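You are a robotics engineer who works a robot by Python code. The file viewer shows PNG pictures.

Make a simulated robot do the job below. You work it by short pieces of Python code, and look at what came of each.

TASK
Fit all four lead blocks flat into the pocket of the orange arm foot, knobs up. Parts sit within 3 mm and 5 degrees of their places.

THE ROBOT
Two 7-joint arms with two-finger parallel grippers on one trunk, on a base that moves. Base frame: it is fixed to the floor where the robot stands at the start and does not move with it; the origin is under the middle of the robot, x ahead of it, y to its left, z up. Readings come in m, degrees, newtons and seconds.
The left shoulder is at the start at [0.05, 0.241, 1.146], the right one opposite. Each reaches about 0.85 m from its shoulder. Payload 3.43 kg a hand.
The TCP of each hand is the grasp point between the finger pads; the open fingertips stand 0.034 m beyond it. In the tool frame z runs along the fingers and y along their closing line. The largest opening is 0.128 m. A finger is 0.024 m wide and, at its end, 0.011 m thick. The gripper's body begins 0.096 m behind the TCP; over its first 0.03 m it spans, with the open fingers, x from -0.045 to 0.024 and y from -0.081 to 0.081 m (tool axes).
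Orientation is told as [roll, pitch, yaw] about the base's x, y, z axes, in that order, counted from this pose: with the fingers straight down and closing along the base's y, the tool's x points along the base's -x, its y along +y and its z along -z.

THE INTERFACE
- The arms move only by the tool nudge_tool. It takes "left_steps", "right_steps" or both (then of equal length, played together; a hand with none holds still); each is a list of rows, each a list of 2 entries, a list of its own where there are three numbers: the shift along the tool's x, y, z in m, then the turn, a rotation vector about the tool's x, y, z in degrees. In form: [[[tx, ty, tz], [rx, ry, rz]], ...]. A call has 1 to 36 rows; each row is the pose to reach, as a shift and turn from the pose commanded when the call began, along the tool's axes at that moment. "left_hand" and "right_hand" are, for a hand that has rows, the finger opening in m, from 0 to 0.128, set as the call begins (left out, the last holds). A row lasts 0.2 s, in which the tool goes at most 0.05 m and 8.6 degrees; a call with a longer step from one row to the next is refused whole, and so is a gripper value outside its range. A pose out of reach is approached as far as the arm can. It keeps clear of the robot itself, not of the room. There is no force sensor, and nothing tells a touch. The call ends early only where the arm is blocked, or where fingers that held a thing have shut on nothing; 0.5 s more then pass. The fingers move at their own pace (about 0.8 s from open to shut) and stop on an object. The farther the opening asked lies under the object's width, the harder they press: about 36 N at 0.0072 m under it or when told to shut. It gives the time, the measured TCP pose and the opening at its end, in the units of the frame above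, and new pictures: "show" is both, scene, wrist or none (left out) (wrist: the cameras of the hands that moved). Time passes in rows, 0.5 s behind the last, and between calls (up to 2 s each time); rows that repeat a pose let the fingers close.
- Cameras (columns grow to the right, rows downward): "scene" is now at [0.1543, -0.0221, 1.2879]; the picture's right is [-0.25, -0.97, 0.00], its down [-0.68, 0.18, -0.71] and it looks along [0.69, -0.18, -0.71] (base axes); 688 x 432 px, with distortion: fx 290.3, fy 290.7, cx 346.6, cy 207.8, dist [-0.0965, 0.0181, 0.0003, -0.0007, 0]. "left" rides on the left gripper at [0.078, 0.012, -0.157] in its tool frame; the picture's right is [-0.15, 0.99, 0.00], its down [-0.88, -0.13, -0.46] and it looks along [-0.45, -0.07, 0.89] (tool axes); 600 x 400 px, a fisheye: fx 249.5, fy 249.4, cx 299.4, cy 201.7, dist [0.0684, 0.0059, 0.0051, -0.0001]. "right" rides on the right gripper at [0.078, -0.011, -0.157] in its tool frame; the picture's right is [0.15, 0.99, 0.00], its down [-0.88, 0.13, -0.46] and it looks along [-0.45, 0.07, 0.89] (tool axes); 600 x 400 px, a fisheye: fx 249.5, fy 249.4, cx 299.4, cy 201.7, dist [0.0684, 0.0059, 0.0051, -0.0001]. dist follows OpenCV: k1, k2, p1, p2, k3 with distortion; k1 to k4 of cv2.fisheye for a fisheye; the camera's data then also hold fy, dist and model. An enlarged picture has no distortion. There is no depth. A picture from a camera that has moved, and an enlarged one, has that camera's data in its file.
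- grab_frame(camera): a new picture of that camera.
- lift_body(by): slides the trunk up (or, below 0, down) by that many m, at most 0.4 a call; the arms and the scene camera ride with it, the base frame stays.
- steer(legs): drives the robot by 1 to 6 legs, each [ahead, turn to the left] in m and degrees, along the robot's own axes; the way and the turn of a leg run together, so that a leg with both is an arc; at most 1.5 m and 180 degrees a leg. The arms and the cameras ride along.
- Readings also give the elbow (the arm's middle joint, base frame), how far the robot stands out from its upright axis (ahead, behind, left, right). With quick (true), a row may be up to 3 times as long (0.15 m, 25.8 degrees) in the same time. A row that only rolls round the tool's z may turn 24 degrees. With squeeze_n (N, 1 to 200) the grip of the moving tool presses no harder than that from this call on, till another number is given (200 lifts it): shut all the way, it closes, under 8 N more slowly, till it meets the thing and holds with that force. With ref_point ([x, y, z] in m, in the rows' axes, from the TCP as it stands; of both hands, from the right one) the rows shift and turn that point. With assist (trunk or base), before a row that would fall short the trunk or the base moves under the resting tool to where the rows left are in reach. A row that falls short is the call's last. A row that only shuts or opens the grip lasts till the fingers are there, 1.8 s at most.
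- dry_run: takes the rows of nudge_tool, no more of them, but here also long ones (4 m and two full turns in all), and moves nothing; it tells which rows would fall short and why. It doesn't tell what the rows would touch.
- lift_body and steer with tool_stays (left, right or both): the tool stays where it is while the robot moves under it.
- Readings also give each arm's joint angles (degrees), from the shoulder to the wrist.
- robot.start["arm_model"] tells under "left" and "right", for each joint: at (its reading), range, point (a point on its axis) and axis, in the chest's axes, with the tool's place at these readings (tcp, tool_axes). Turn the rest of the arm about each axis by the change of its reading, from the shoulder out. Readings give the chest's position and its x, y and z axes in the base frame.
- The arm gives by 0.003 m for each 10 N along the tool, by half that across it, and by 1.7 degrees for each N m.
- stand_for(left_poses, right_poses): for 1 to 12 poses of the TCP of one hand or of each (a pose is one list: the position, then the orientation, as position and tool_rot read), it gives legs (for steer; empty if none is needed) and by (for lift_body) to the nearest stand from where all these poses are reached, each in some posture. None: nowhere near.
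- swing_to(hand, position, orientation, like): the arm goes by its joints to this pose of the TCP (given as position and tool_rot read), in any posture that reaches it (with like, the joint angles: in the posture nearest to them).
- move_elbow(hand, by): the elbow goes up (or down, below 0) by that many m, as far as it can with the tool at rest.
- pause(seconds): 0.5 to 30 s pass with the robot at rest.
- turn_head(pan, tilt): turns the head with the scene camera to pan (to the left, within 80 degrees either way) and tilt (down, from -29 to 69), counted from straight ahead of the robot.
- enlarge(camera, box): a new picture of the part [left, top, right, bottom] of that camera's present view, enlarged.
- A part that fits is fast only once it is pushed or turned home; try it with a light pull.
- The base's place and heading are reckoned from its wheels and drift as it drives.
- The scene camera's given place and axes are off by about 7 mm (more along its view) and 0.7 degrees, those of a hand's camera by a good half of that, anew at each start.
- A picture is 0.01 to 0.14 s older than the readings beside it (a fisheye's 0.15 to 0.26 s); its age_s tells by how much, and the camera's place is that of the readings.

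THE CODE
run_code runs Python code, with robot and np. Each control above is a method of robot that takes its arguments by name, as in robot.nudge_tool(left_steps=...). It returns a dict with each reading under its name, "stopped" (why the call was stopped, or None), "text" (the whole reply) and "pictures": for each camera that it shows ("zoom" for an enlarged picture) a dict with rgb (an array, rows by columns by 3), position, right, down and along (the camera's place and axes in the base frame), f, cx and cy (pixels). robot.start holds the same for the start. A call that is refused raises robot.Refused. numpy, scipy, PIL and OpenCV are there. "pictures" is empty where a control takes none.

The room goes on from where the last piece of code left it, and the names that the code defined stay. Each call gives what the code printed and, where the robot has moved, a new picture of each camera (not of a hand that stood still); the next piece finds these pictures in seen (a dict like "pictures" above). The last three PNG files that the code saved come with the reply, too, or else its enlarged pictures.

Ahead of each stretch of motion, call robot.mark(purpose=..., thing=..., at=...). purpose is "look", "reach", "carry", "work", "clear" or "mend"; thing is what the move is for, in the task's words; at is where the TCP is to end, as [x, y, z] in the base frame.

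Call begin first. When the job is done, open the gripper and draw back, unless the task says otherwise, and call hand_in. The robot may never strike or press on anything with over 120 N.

Request:
begin()

```text
The code runs in /workdir/runs/start0.
time_s: 0.0
left_position: [0.3673, 0.0689, 1.0756]
left_tool_rot: [0.1, 0.1, -0.1]
left_finger_gap: 0.1277
left_joint angles: [109.3, 26.0, -80.6, 106.8, 112.2, -101.5, 84.6]
left_elbow: [0.318, 0.3574, 1.2436]
right_position: [0.2901, -0.2336, 1.0447]
right_tool_rot: [0.1, 0.0, 0.0]
right_finger_gap: 0.1281
right_joint angles: [-14.3, 129.3, 37.3, 134.1, -50.2, 75.9, -122.9]
right_elbow: [0.1157, -0.4743, 1.3429]
trunk travel left (down, up): [-0.317, 0.084]
robot x, y, heading: [-0.0001, 0.0005, 0.1]
stands out: [0.411, 0.28, 0.418, 0.543]
chest position: [0.0004, -0.0002, 1.1461]
chest axes: [[1.0, 0.0, 0.0], [0.0, 1.0, 0.0], [0.0, 0.0, 1.0]]
head pan, tilt: [-14.7, 44.9]
at 0 s; pictures: scene, right, left
```

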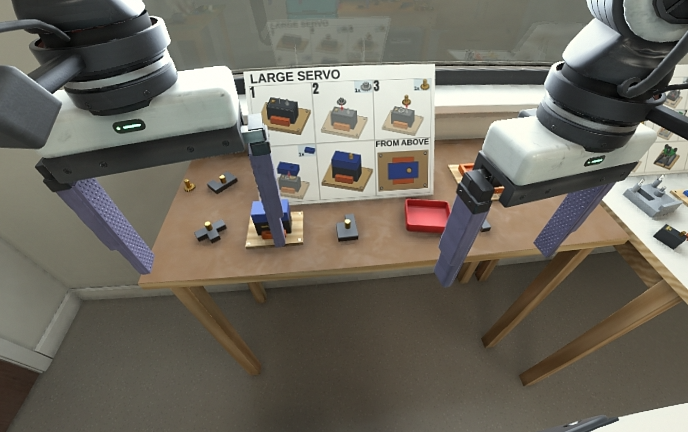

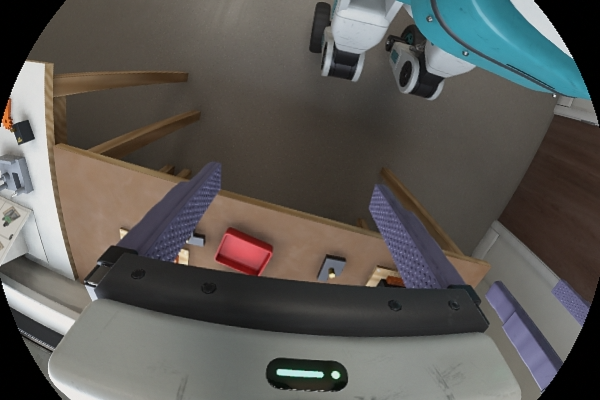

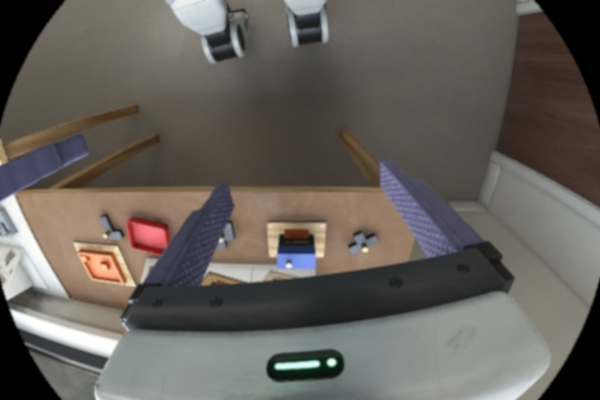

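```python
print(robot.start.keys())
print(robot.start['text'])
print(robot.start['arm_model'])
for k,v in robot.start['pictures'].items():
    print(k,{a:b for a,b in v.items() if a!='rgb'})
r=robot.enlarge(camera='scene',box=[160,140,340,270])
r=robot.enlarge(camera='left',box=[55,195,185,300])
r=robot.enlarge(camera='scene',box=[380,130,560,260])
print(r['text'])
```

```text
dict_keys(['stopped', 'text', 'time_s', 'left_position', 'left_tool_rot', 'left_finger_gap', 'left_joint angles', 'left_elbow', 'right_position', 'right_tool_rot', 'right_finger_gap', 'right_joint angles', 'right_elbow', 'trunk travel left (down, up)', 'robot x, y, heading', 'stands out', 'chest position', 'chest axes', 'head pan, tilt', 'pictures', 'arm_model'])
time_s: 0.0
left_position: [0.3673, 0.0689, 1.0756]
left_tool_rot: [0.1, 0.1, -0.1]
left_finger_gap: 0.1277
left_joint angles: [109.3, 26.0, -80.6, 106.8, 112.2, -101.5, 84.6]
left_elbow: [0.318, 0.3574, 1.2436]
right_position: [0.2901, -0.2336, 1.0447]
right_tool_rot: [0.1, 0.0, 0.0]
right_finger_gap: 0.1281
right_joint angles: [-14.3, 129.3, 37.3, 134.1, -50.2, 75.9, -122.9]
right_elbow: [0.1157, -0.4743, 1.3429]
trunk travel left (down, up): [-0.317, 0.084]
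robot x, y, heading: [-0.0001, 0.0005, 0.1]
stands out: [0.411, 0.28, 0.418, 0.543]
chest position: [0.0004, -0.0002, 1.1461]
chest axes: [[1.0, 0.0, 0.0], [0.0, 1.0, 0.0], [0.0, 0.0, 1.0]]
head pan, tilt: [-14.7, 44.9]
{'left': {'at': [109.31, 25.95, -80.56, 106.83, 112.23, -101.46, 84.59], 'range': [[-66.0, 170.0], [-23.0, 147.0], [-147.0, 147.0], [2.0, 144.0], [-164.0, 164.0], [-115.0, 115.0], [-172.0, 172.0]], 'point': [[0.05, 0.1768, 0.0], [0.05, 0.2412, 0.0], [0.1289, 0.2818, 0.0276], [0.3201, 0.3591, 0.0981], [0.3473, 0.2686, 0.1246], [0.3661, 0.0696, 0.1651], [0.3661, 0.0696, 0.1101]], 'axis': [[0.0, -1.0, 0.0], [-0.3306, 0.0, 0.9438], [-0.8486, -0.4376, -0.2973], [0.3939, -0.1475, -0.9073], [-0.0924, 0.9757, -0.1987], [-0.9955, -0.0943, 0.0001], [0.0001, 0.0001, 1.0]], 'slides': [False, False, False, False, False, False, False], 'tcp': [0.3661, 0.0696, -0.0709], 'tool_axes': [[-1.0, 0.0, 0.0001], [0.0, 1.0, -0.0001], [-0.0001, -0.0001, -1.0]]}, 'right': {'at': [-14.31, 129.34, 37.29, 134.12, -50.25, 75.86, -122.92], 'range': [[-66.0, 170.0], [-23.0, 147.0], [-147.0, 147.0], [2.0, 144.0], [-164.0, 164.0], [-115.0, 115.0], [-172.0, 172.0]], 'point': [[0.05, -0.1767, 0.0], [0.05, -0.2411, 0.0], [0.0646, -0.3131, 0.0571], [0.1163, -0.4732, 0.1956], [0.1815, -0.4008, 0.1847], [0.2891, -0.2347, 0.1351], [0.2891, -0.2347, 0.0801]], 'axis': [[0.0, -1.0, 0.0], [-0.969, 0.0, 0.2471], [0.1566, -0.7734, 0.6143], [-0.4351, 0.5043, 0.7459], [0.5274, 0.8142, -0.2428], [-0.8393, 0.5437, 0.0002], [0.0006, 0.0013, -1.0]], 'slides': [False, False, False, False, False, False, False], 'tcp': [0.2893, -0.2344, -0.1009], 'tool_axes': [[-1.0, 0.0003, -0.0006], [0.0003, 1.0, 0.0013], [0.0006, 0.0013, -1.0]]}}
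scene {'position': array([ 0.1543, -0.0221,  1.2879]), 'right': array([-0.2545, -0.9671,  0.    ]), 'down': array([-0.6824,  0.1796, -0.7086]), 'along': array([ 0.6852, -0.1803, -0.7057]), 'f': 290.3, 'cx': 346.6, 'cy': 207.8, 'fy': 290.7, 'dist': array([-0.0965,  0.0181,  0.0003, -0.0007,  0.    ]), 'model': 'radial', 'age_s': 0.034}
right {'position': array([ 0.2108, -0.2461,  1.2014]), 'right': array([-0.1464,  0.9893,  0.0024]), 'down': array([0.8804, 0.1291, 0.4563]), 'along': array([ 0.451 ,  0.069 , -0.8898]), 'f': 249.5, 'cx': 299.4, 'cy': 201.7, 'fy': 249.4, 'dist': array([ 0.0684,  0.0059,  0.0051, -0.0001]), 'model': 'fisheye', 'age_s': 0.235}
left {'position': array([0.2889, 0.0815, 1.2315]), 'right': array([1.468e-01, 9.891e-01, 6.000e-04]), 'down': array([ 0.8807, -0.131 ,  0.4553]), 'along': array([ 0.4503, -0.0663, -0.8903]), 'f': 249.5, 'cx': 299.4, 'cy': 201.7, 'fy': 249.4, 'dist': array([ 0.0684,  0.0059,  0.0051, -0.0001]), 'model': 'fisheye', 'age_s': 0.204}
3.14 times; it has an f, cx and cy of its own
at 0 s; pictures: 002_zoom.png, 003_zoom.png, 004_zoom.png
```

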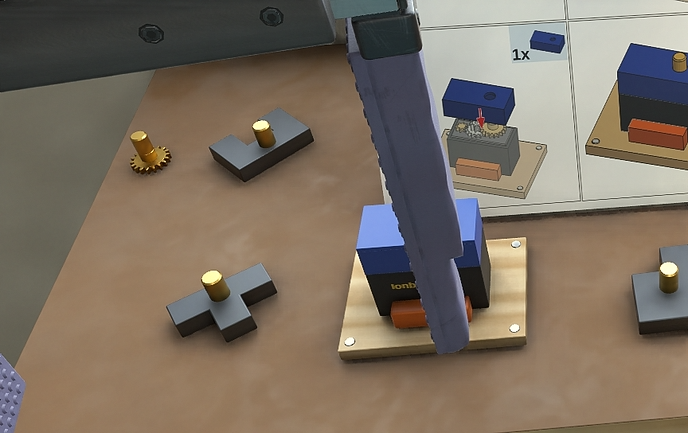

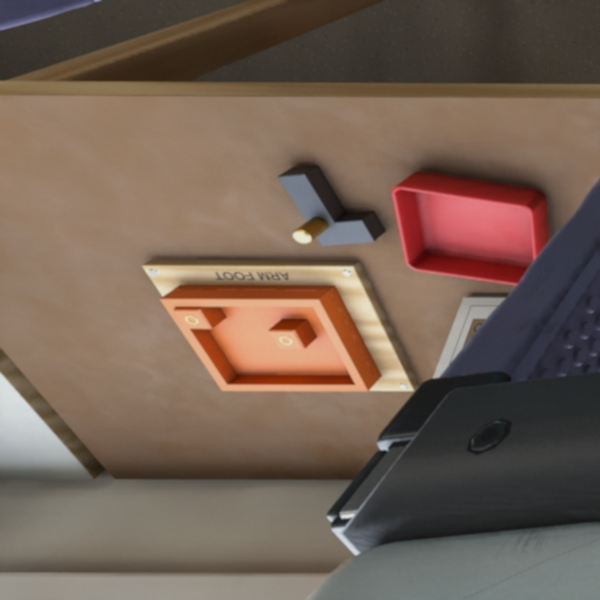

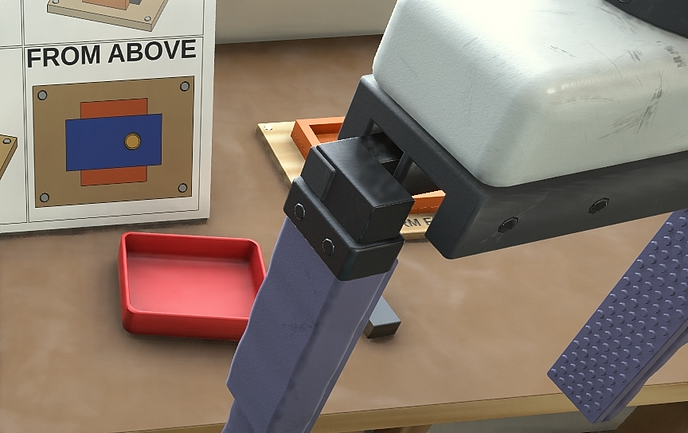

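```python
from PIL import Image
import cv2
Z={}
def zoom(cam,box,name):
    r=robot.enlarge(camera=cam,box=box)
    p=r['pictures']['zoom']; Z[name]=p
    return p
def save(name,*ps):
    h=max(p['rgb'].shape[0] for p in ps)
    ims=[np.pad(p['rgb'],((0,h-p['rgb'].shape[0]),(0,0),(0,0))) for p in ps]
    Image.fromarray(np.hstack(ims).astype('uint8')).save(name+'.png')
a=zoom('scene',[180,160,260,210],'A'); b=zoom('scene',[175,206,255,256],'B'); c=zoom('scene',[310,202,390,252],'C')
d=zoom('left',[65,205,150,290],'D')
save('z1',a,b); save('z2',c,d)
for k in Z: print(k,{a:b for a,b in Z[k].items() if a!='rgb'},Z[k]['rgb'].shape)
```

```text
A {'position': array([ 0.1543, -0.0221,  1.2879]), 'right': array([-0.2545, -0.9671,  0.    ]), 'down': array([-0.6824,  0.1796, -0.7086]), 'along': array([ 0.6852, -0.1803, -0.7057]), 'f': 2349.5, 'cx': 1394.5, 'cy': 407.6, 'age_s': 0.034} (433, 688, 3)
B {'position': array([ 0.1543, -0.0221,  1.2879]), 'right': array([-0.2545, -0.9671,  0.    ]), 'down': array([-0.6824,  0.1796, -0.7086]), 'along': array([ 0.6852, -0.1803, -0.7057]), 'f': 2341.6, 'cx': 1433.6, 'cy': 22.9, 'age_s': 0.034} (433, 688, 3)
C {'position': array([ 0.1543, -0.0221,  1.2879]), 'right': array([-0.2545, -0.9671,  0.    ]), 'down': array([-0.6824,  0.1796, -0.7086]), 'along': array([ 0.6852, -0.1803, -0.7057]), 'f': 2486.2, 'cx': 314.5, 'cy': 51.4, 'age_s': 0.034} (433, 688, 3)
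D {'position': array([0.2889, 0.0815, 1.2315]), 'right': array([1.468e-01, 9.891e-01, 6.000e-04]), 'down': array([ 0.8807, -0.131 ,  0.4553]), 'along': array([ 0.4503, -0.0663, -0.8903]), 'f': 969.8, 'cx': 1241.7, 'cy': 58.7, 'age_s': 0.204} (600, 600, 3)
at 0 s; pictures: z1.png, z2.png
```

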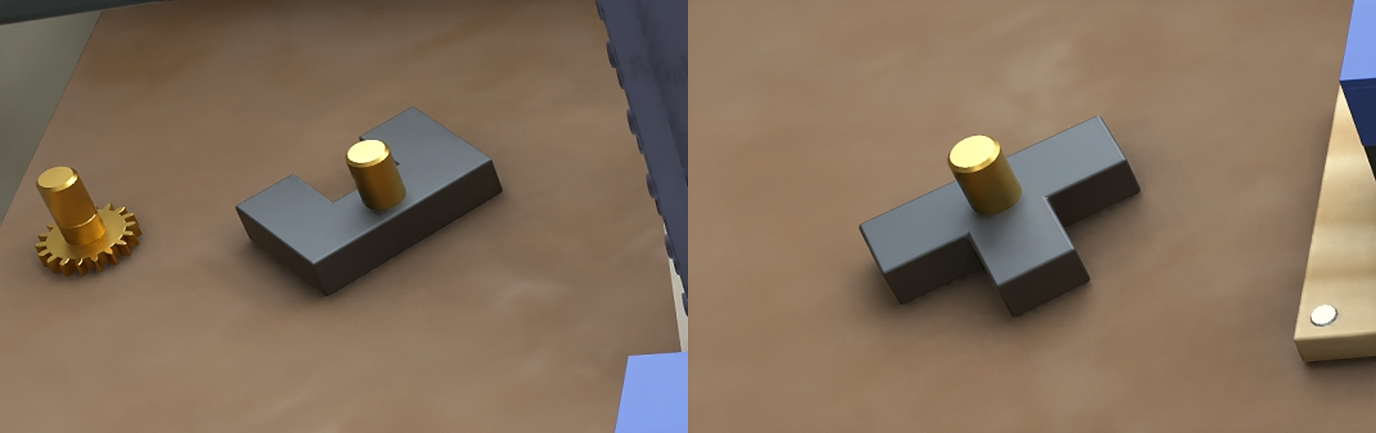

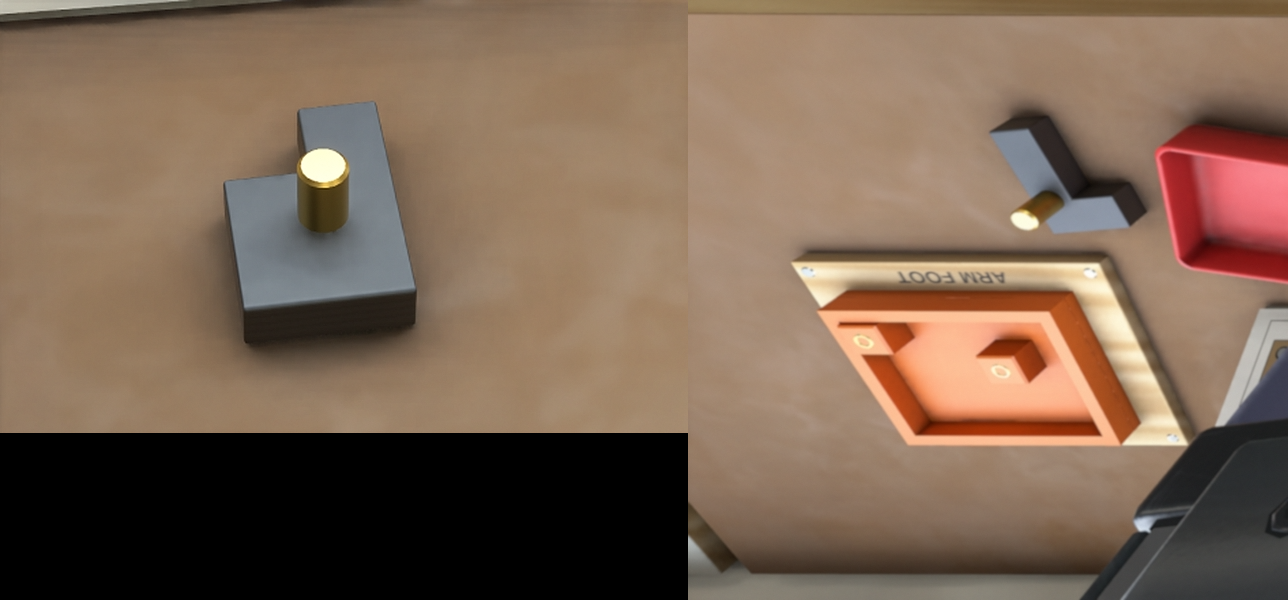

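```python
a=zoom('left',[328,208,398,278],'Bl'); b=zoom('right',[297,235,367,305],'Cr')
save('z1',a,b)
c=zoom('left',[255,200,345,290],'Sl'); d=zoom('right',[205,210,285,290],'Trr')
save('z2',c,d)
e=zoom('scene',[235,190,325,256],'Ss'); f=zoom('scene',[390,185,470,240],'Trs')
save('z3',e,f)
```

```text
at 0 s; pictures: z1.png, z2.png, z3.png
```

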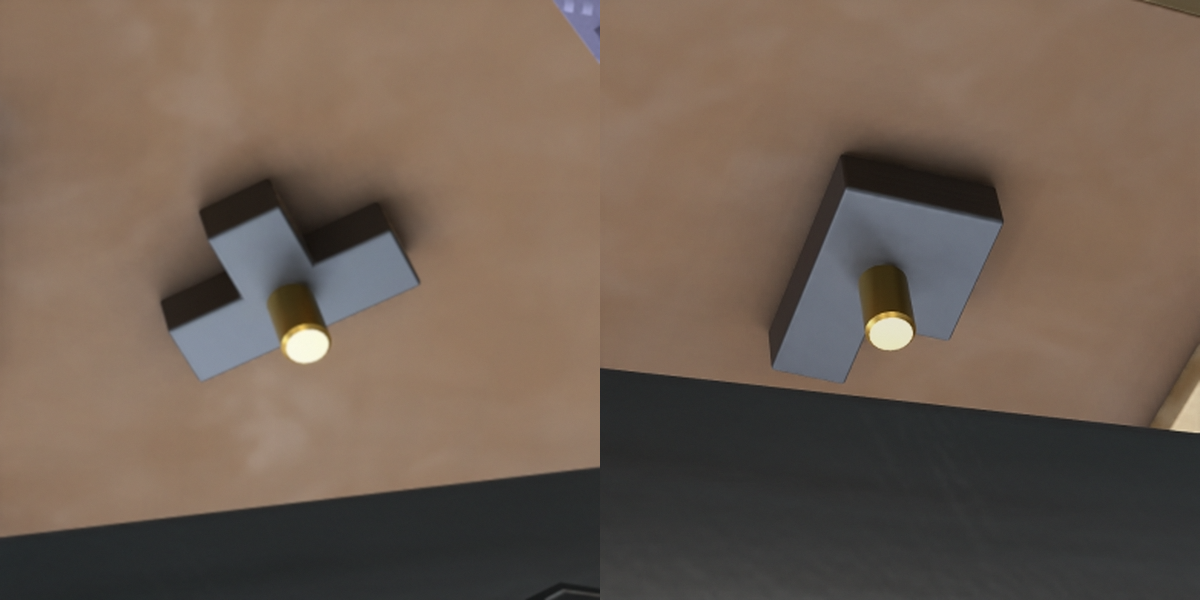

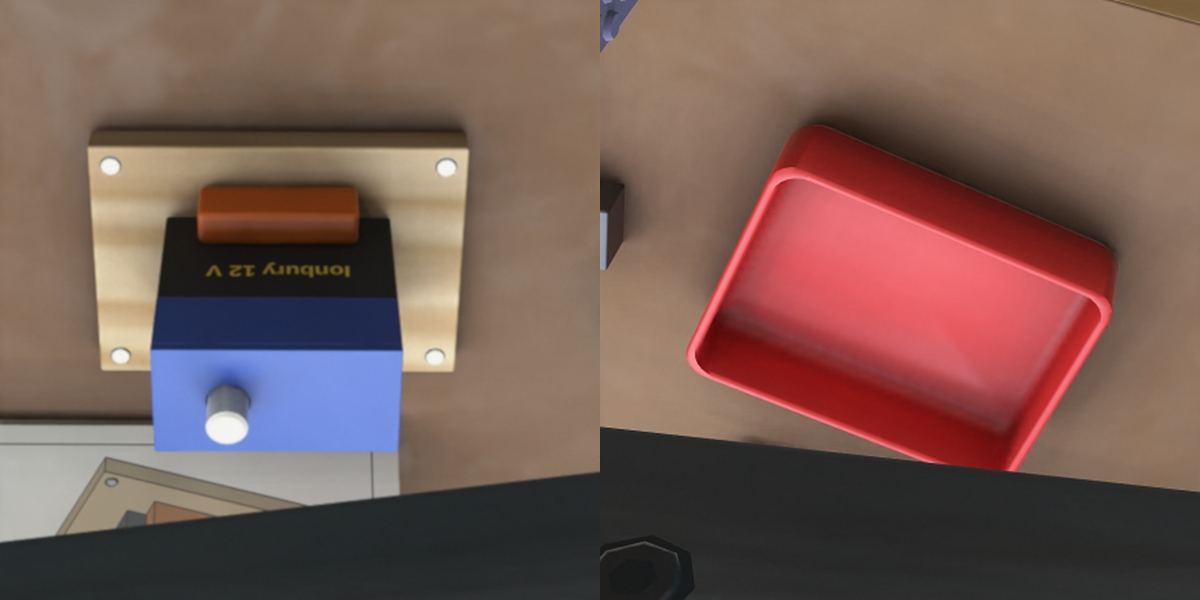

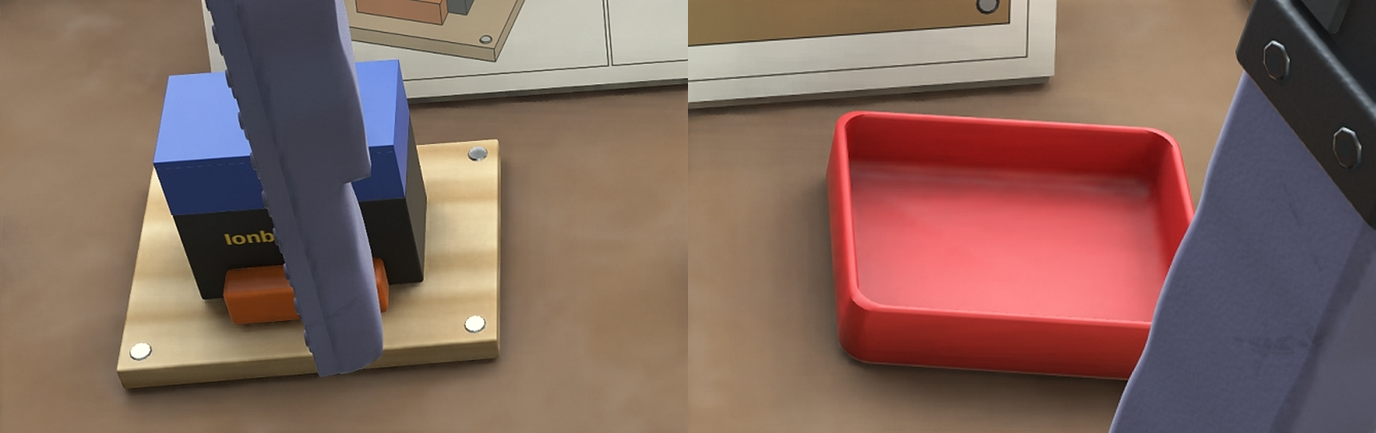

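```python
np.set_printoptions(precision=4,suppress=True,linewidth=150)
def ray(p,u,v):
    if 'model' in p and p.get('model') in('fisheye','radial'):
        K=np.array([[p['f'],0,p['cx']],[0,p['fy'],p['cy']],[0,0,1.]])
        pt=np.array([[[u,v]]],float)
        if p['model']=='fisheye': x,y=cv2.fisheye.undistortPoints(pt,K,np.array(p['dist'],float))[0,0]
        else: x,y=cv2.undistortPointsIter(pt,K,np.array(p['dist'],float),None,None,(3,100,1e-9))[0,0]
    else:
        x=(u-p['cx'])/p['f']; y=(v-p['cy'])/p['f']
    d=x*np.array(p['right'])+y*np.array(p['down'])+np.array(p['along'])
    return np.array(p['position']),d/np.linalg.norm(d)
def onz(p,u,v,z):
    o,d=ray(p,u,v); return o+d*(z-o[2])/d[2]
def tri(*rs):
    A=np.zeros((3,3));b=np.zeros(3)
    for o,d in rs:
        M=np.eye(3)-np.outer(d,d);A+=M;b+=M@o
    x=np.linalg.solve(A,b)
    return x,[round(float(np.linalg.norm(np.cross(x-o,d))),4) for o,d in rs]
def proj(p,X):
    X=np.atleast_2d(X)-p['position']
    c=np.stack([X@p['right'],X@p['down'],X@p['along']],1)
    if p.get('model')=='fisheye':
        K=np.array([[p['f'],0,p['cx']],[0,p['fy'],p['cy']],[0,0,1.]])
        return cv2.fisheye.projectPoints(c[:,None,:],np.zeros(3),np.zeros(3),K,np.array(p['dist'],float))[0][:,0]
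    if p.get('model')=='radial':
        K=np.array([[p['f'],0,p['cx']],[0,p['fy'],p['cy']],[0,0,1.]])
        return cv2.projectPoints(c,np.zeros(3),np.zeros(3),K,np.array(p['dist'],float))[0][:,0]
    return np.stack([c[:,0]/c[:,2]*p['f']+p['cx'],c[:,1]/c[:,2]*p['f']+p['cy']],1)
print('T knob',tri(ray(Z['B'],974-688,154),ray(Z['Bl'],306,346)))
for s,l in [((861,228),(420,283)),((884,273),(390,231)),((969,233),(313,265)),((999,287),(279,207)),((1073,251),(209,239)),((1047,198),(243,298)),((1127,160),(170,331)),((1101,116),(202,380))]:
    print('T',tri(ray(Z['B'],s[0]-688,s[1]),ray(Z['Bl'],*l)))
print('Tb',tri(ray(Z['B'],1014-688,317),ray(Z['Bl'],269,178)))
print('P knob',tri(ray(Z['C'],323,165),ray(Z['Cr'],291,333)))
for s,l in [((224,182),(950,340)),((244,308),(1003,222)),((415,290),(846,188)),((375,101),(773,367)),((298,109),(844,382))]:
    print('P',tri(ray(Z['C'],*s),ray(Z['Cr'],l[0]-600,l[1])))
print('Pb',tri(ray(Z['C'],246,342),ray(Z['Cr'],396,186)),tri(ray(Z['C'],415,324),ray(Z['Cr'],242,153)))
print('screws',tri(ray(Z['Ss'],140,351),ray(Z['Sl'],446,167)),tri(ray(Z['Ss'],475,324),ray(Z['Sl'],110,166)),tri(ray(Z['Ss'],477,153),ray(Z['Sl'],120,355)))
print('servo top',tri(ray(Z['Ss'],154,163),ray(Z['Sl'],402,349)),tri(ray(Z['Ss'],399,60),ray(Z['Sl'],155,450)))
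```

```text
T knob (array([0.6363, 0.1708, 0.819 ]), [0.0034, 0.0034])
T (array([0.6328, 0.2051, 0.8027]), [0.0037, 0.0037])
T (array([0.6125, 0.1964, 0.8051]), [0.0037, 0.0037])
T (array([0.6213, 0.176 , 0.8047]), [0.0039, 0.0039])
T (array([0.604 , 0.1685, 0.8005]), [0.0037, 0.0037])
T (array([0.6108, 0.1496, 0.8016]), [0.0036, 0.0036])
T (array([0.633 , 0.1579, 0.8005]), [0.0038, 0.0038])
T (array([0.6426, 0.1376, 0.7993]), [0.0041, 0.0041])
T (array([0.6613, 0.1454, 0.7996]), [0.0044, 0.0044])
Tb (array([0.6017, 0.1681, 0.7902]), [0.004, 0.004])
P knob (array([ 0.5508, -0.1287,  0.8386]), [0.0008, 0.0008])
P (array([ 0.5672, -0.1072,  0.821 ]), [0.0007, 0.0007])
P (array([ 0.5266, -0.1026,  0.8206]), [0.0007, 0.0007])
P (array([ 0.5216, -0.1441,  0.8205]), [0.0007, 0.0007])
P (array([ 0.5836, -0.1515,  0.8215]), [0.0013, 0.0013])
P (array([ 0.5868, -0.1316,  0.8207]), [0.0012, 0.0012])
Pb (array([ 0.5254, -0.1026,  0.8086]), [0.0009, 0.0009]) (array([ 0.5204, -0.1441,  0.8086]), [0.0008, 0.0008])
screws (array([0.5745, 0.0863, 0.7979]), [0.0037, 0.0037]) (array([ 0.5612, -0.0218,  0.7933]), [0.0037, 0.0037]) (array([ 0.6377, -0.0337,  0.7949]), [0.0044, 0.0044])
servo top (array([0.5942, 0.0662, 0.8616]), [0.0036, 0.0036]) (array([ 0.6252, -0.0135,  0.8581]), [0.0037, 0.0037])
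at 0 s; pictures: none, as the robot has not moved
```

```python
def topview(p,cx,cy,z,half=0.08,res=0.00025):
    n=int(2*half/res)
    ii,jj=np.mgrid[0:n,0:n]
    X=np.stack([cx+half-ii*res, cy+half-jj*res, np.full(ii.shape,z)],-1).reshape(-1,3)
    uv=proj(p,X).reshape(n,n,2).astype('float32')
    return {'rgb':cv2.remap(np.ascontiguousarray(p['rgb']).astype('uint8'),uv[...,0],uv[...,1],cv2.INTER_CUBIC)}
d2=zoom('left',[72,230,138,296],'F0'); l2=zoom('left',[88,203,138,253],'L0')
save('z1',d2,l2)
print(onz(Z['D'],970-688,365,0.825),onz(Z['D'],1025-688,219,0.83),onz(Z['A'],367,152,0.83))
c=onz(Z['D'],970-688,365,0.825); c2=onz(Z['D'],1025-688,219,0.83)
save('z2',topview(d2,c[0],c[1],0.825,0.1,0.0003),topview(l2,c2[0],c2[1],0.812,0.1,0.0003))
a=zoom('right',[110,200,220,290],'Lr'); b=zoom('scene',[230,55,450,210],'Post')
save('z3',a,b)
```

```text
[ 0.6062 -0.5097  0.825 ] [ 0.5148 -0.416   0.83  ] [0.7886 0.1404 0.83  ]
at 0 s; pictures: z1.png, z2.png, z3.png
```

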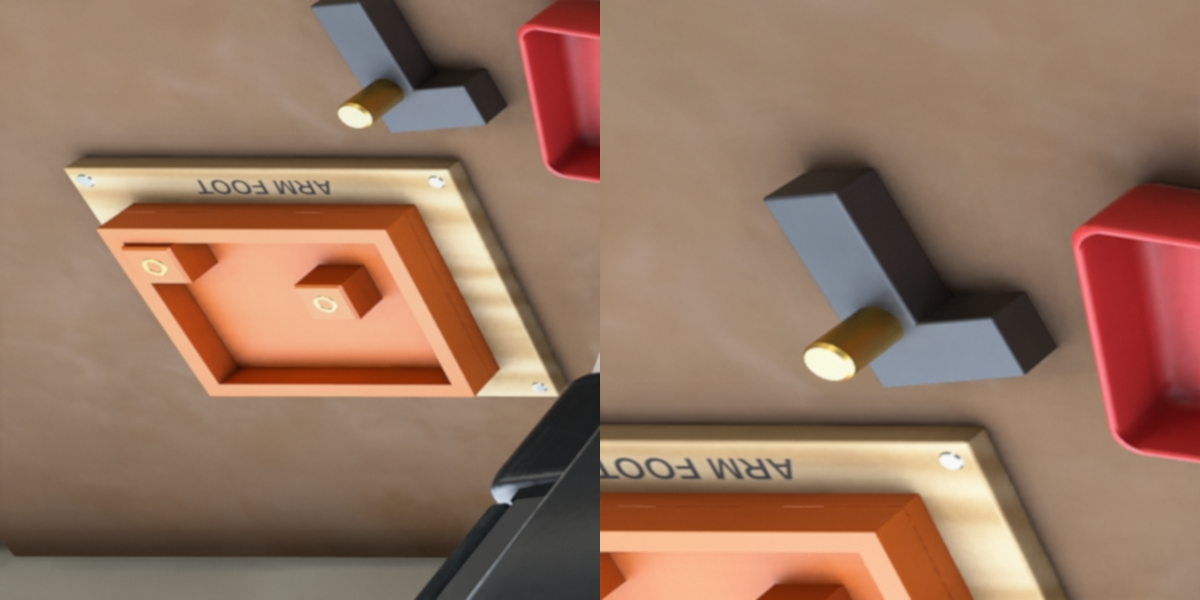

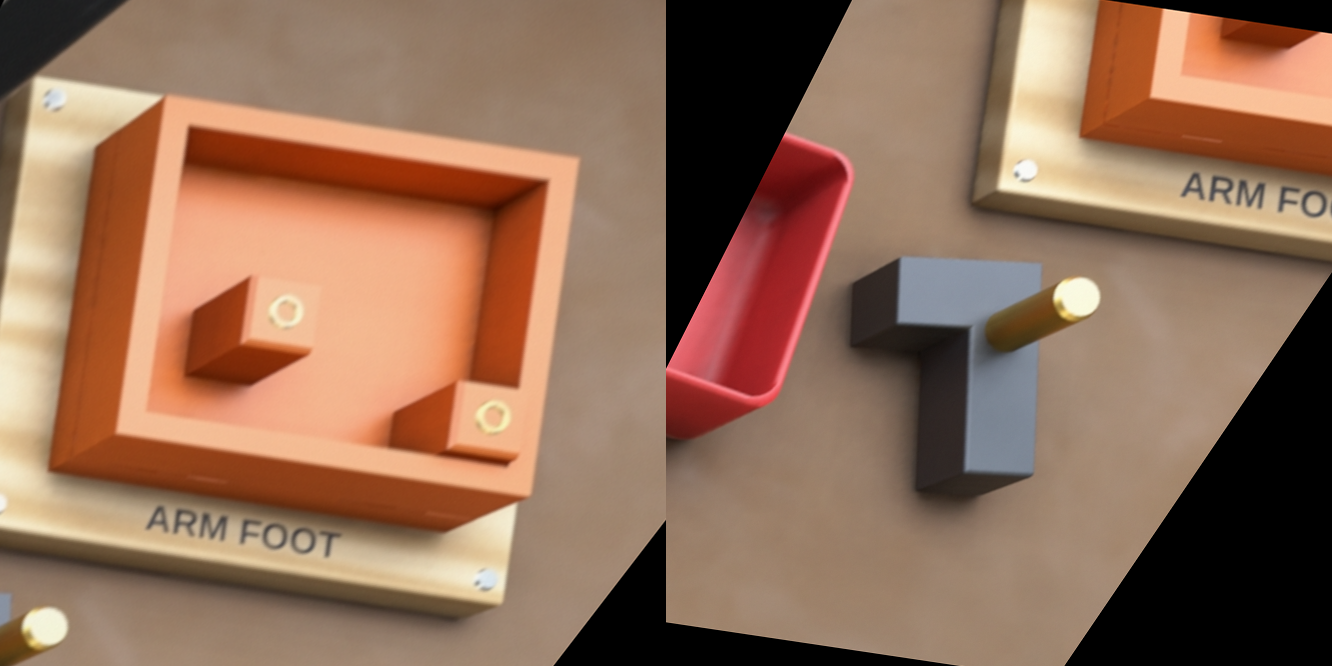

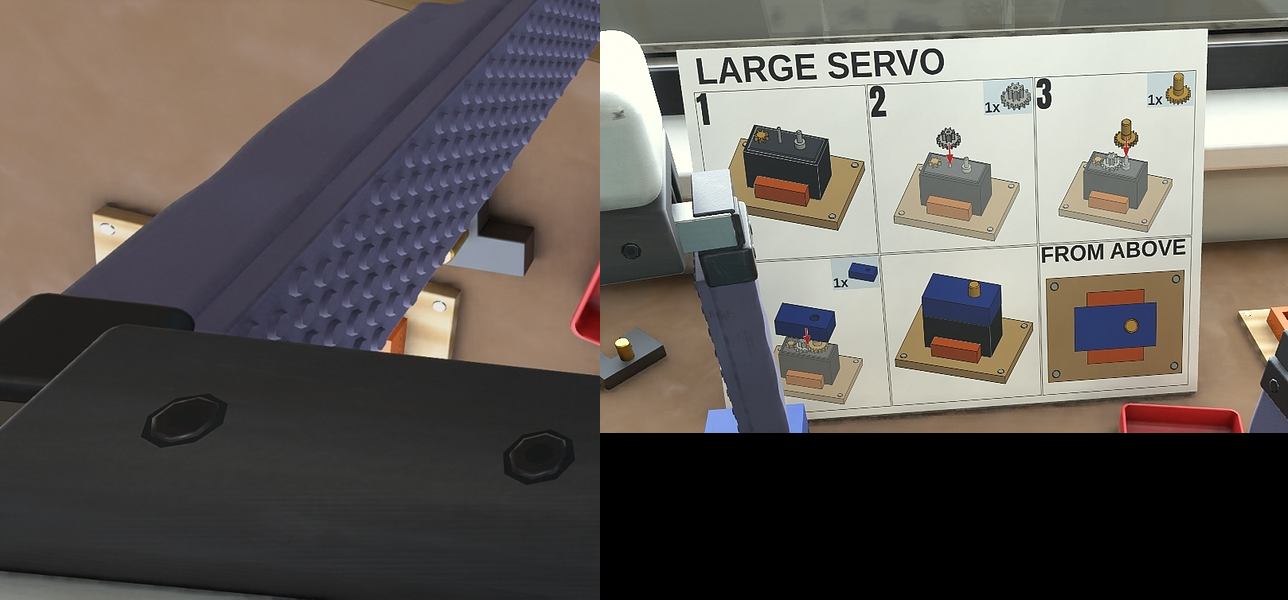

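```python
shapes={'L':[(0,2),(1,2),(1,1),(1,0)],'P':[(0,0),(1,0),(0,1),(1,1),(1,2)],'T':[(0,1),(1,1),(2,1),(1,0)],'U':[(0,0),(1,0),(2,0),(0,1),(2,1)]}
free={(c,r) for c in range(5) for r in range(4)}-{(1,1),(4,0)}
def rots(s):
    for k in range(4):
        yield k,s
        s=[(-r,c) for c,r in s]
sols=[]
def solve(fr,names,acc):
    if not names: sols.append(acc); return
    n=names[0]
    for k,s in rots(shapes[n]):
        for dc in range(-3,8):
            for dr in range(-3,8):
                t={(c+dc,r+dr) for c,r in s}
                if t<=fr: solve(fr-t,names[1:],acc+[(n,k,(dc,dr),t)])
solve(free,list('UPTL'),[])
for s in sols:
    g=[['#']*5 for _ in range(4)]
    for n,k,d,t in s:
        for c,r in t: g[3-r][c]=n
    print('\n'.join(''.join(x) for x in g),[(n,k,d) for n,k,d,t in s])
tv=[]
for n,uv in(('A',(380,190)),('B',(305,200)),('C',(323,215))):
    c=onz(Z[n],*uv,0.812); print(c); tv.append(topview(Z[n],c[0],c[1],0.812,0.055,0.00025))
save('z1',*tv)
S0=robot.start['pictures']['scene']
for nm,uv in dict(edgeL=(140,283),edgeR=(628,240),postBR=(434,195),backL=(190,160),backR=(470,143)).items(): print(nm,onz(S0,*uv,0.80))
for uv in[(596,392),(200,417)]: print(onz(Z['Post'],*uv,0.80))
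for z in (0.95,1.0,1.05): print(onz(Z['Post'],607,29,z),onz(Z['Post'],77,51,z))
```

```text
PPUUU
PPUTU
P#LTT
LLLT# [('U', 2, (4, 3)), ('P', 2, (1, 3)), ('T', 1, (4, 0)), ('L', 3, (0, 1))]
[0.7924 0.142  0.812 ]
[0.6283 0.1656 0.812 ]
[ 0.5588 -0.1308  0.812 ]
edgeL [0.5288 0.3008 0.8   ]
edgeR [ 0.3588 -0.7542  0.8   ]
postBR [ 0.6161 -0.3711  0.8   ]
backL [0.9396 0.2502 0.8   ]
backR [ 0.8092 -0.5981  0.8   ]
[ 0.6176 -0.3687  0.8   ]
[ 0.6777 -0.0089  0.8   ]
[ 1.0929 -0.5886  0.95  ] [1.1842 0.0589 0.95  ]
[ 0.954  -0.5048  1.    ] [1.0318 0.0469 1.    ]
[ 0.8151 -0.421   1.05  ] [0.8794 0.0349 1.05  ]
at 0 s; pictures: z1.png
```

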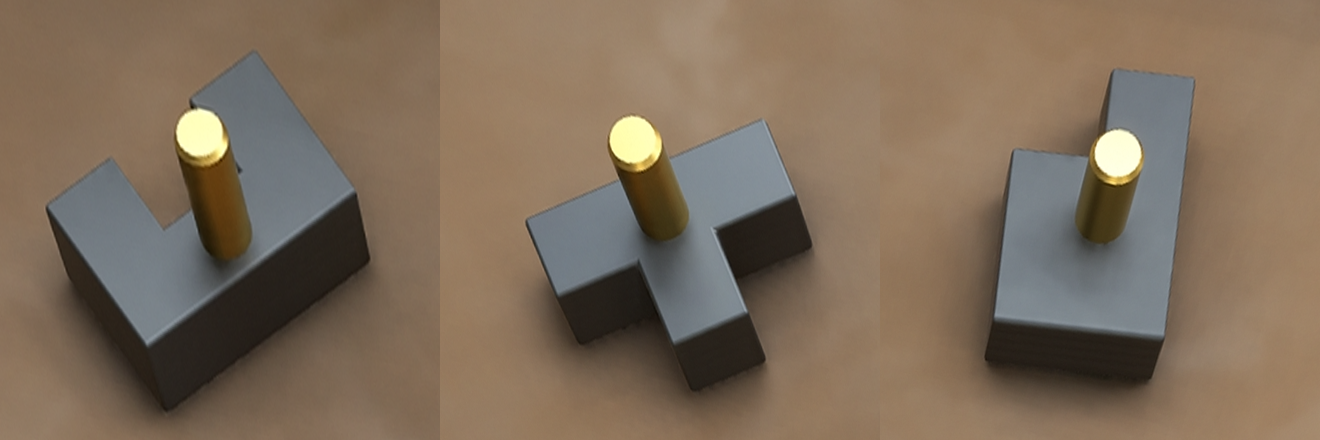

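```python
a=zoom('scene',[120,240,180,285],'fLL'); b=zoom('scene',[250,212,310,257],'fLR'); c=zoom('scene',[418,252,478,297],'fRL'); d=zoom('scene',[520,222,580,267],'fRR')
print(a['rgb'].shape)
save('z1',a,b); save('z2',c,d)
a=zoom('right',[180,150,240,210],'rfR'); b=zoom('right',[355,170,415,230],'rfL')
save('z3',a,b)
```

```text
(433, 688, 3)
at 0 s; pictures: z1.png, z2.png, z3.png
```

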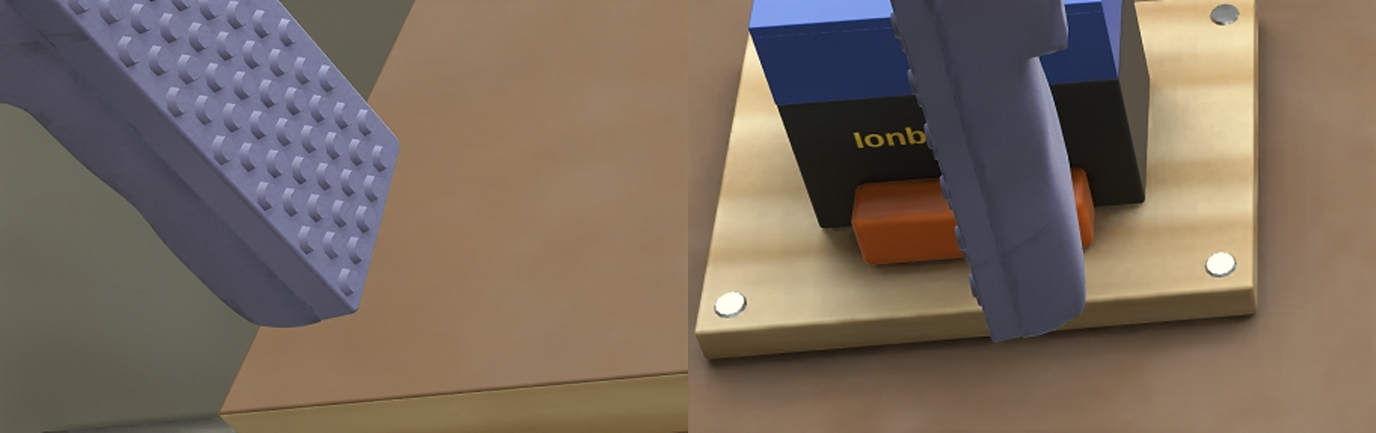

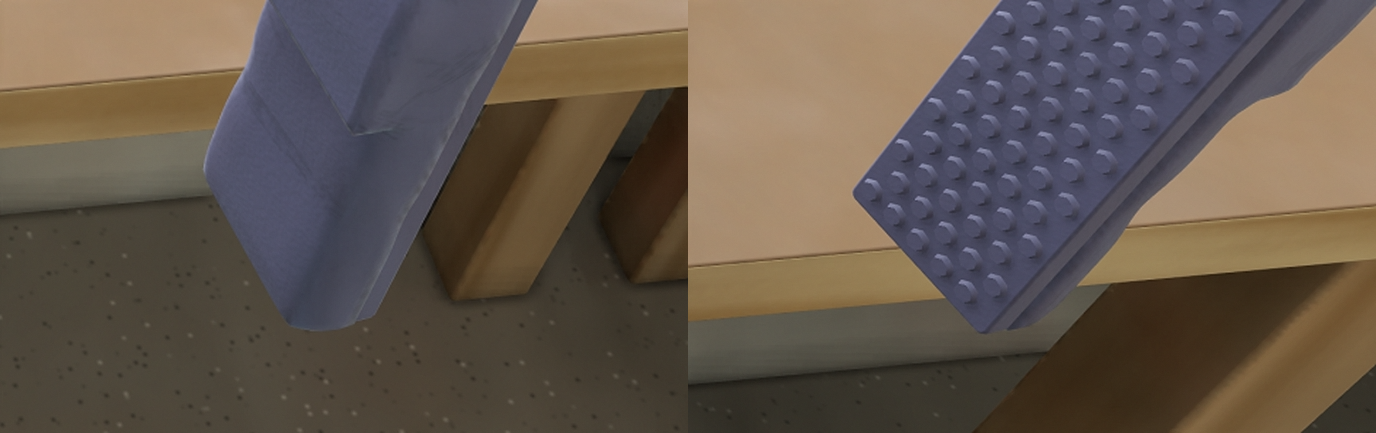

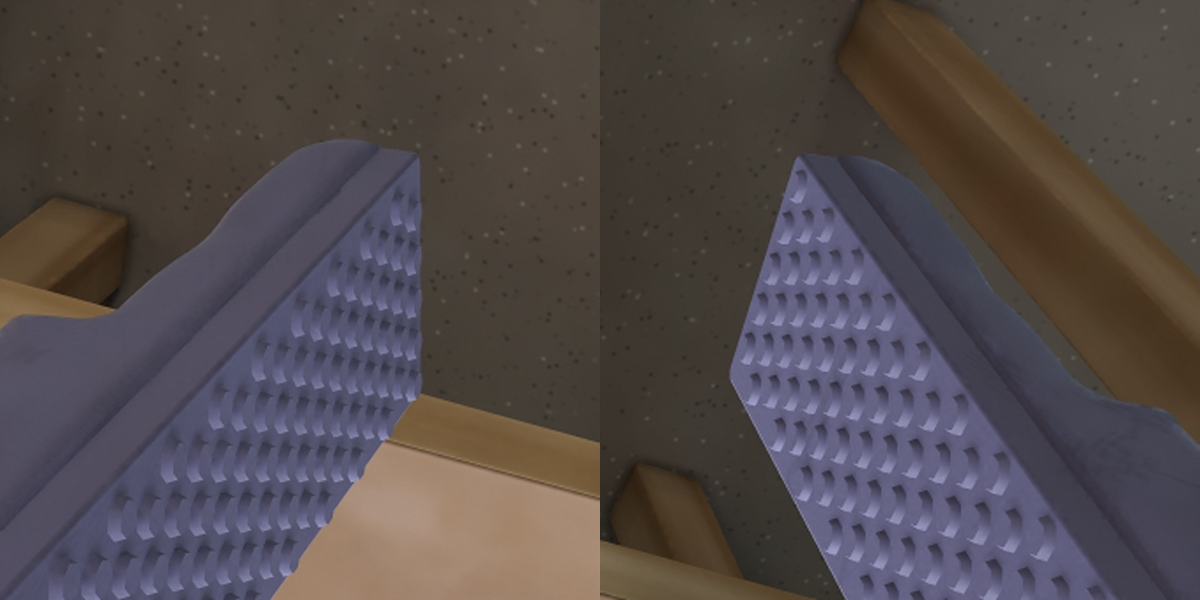

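```python
a=zoom('left',[195,170,255,230],'lfR'); b=zoom('left',[355,148,415,208],'lfL')
save('z1',a,b)
c=zoom('left',[45,120,105,180],'lR'); d=zoom('right',[470,260,530,320],'rL')
save('z2',c,d)
e=zoom('scene',[430,145,500,190],'Fs0'); f=zoom('scene',[455,205,525,250],'Ls0')
save('z3',e,f)
```

```text
at 0 s; pictures: z1.png, z2.png, z3.png
```

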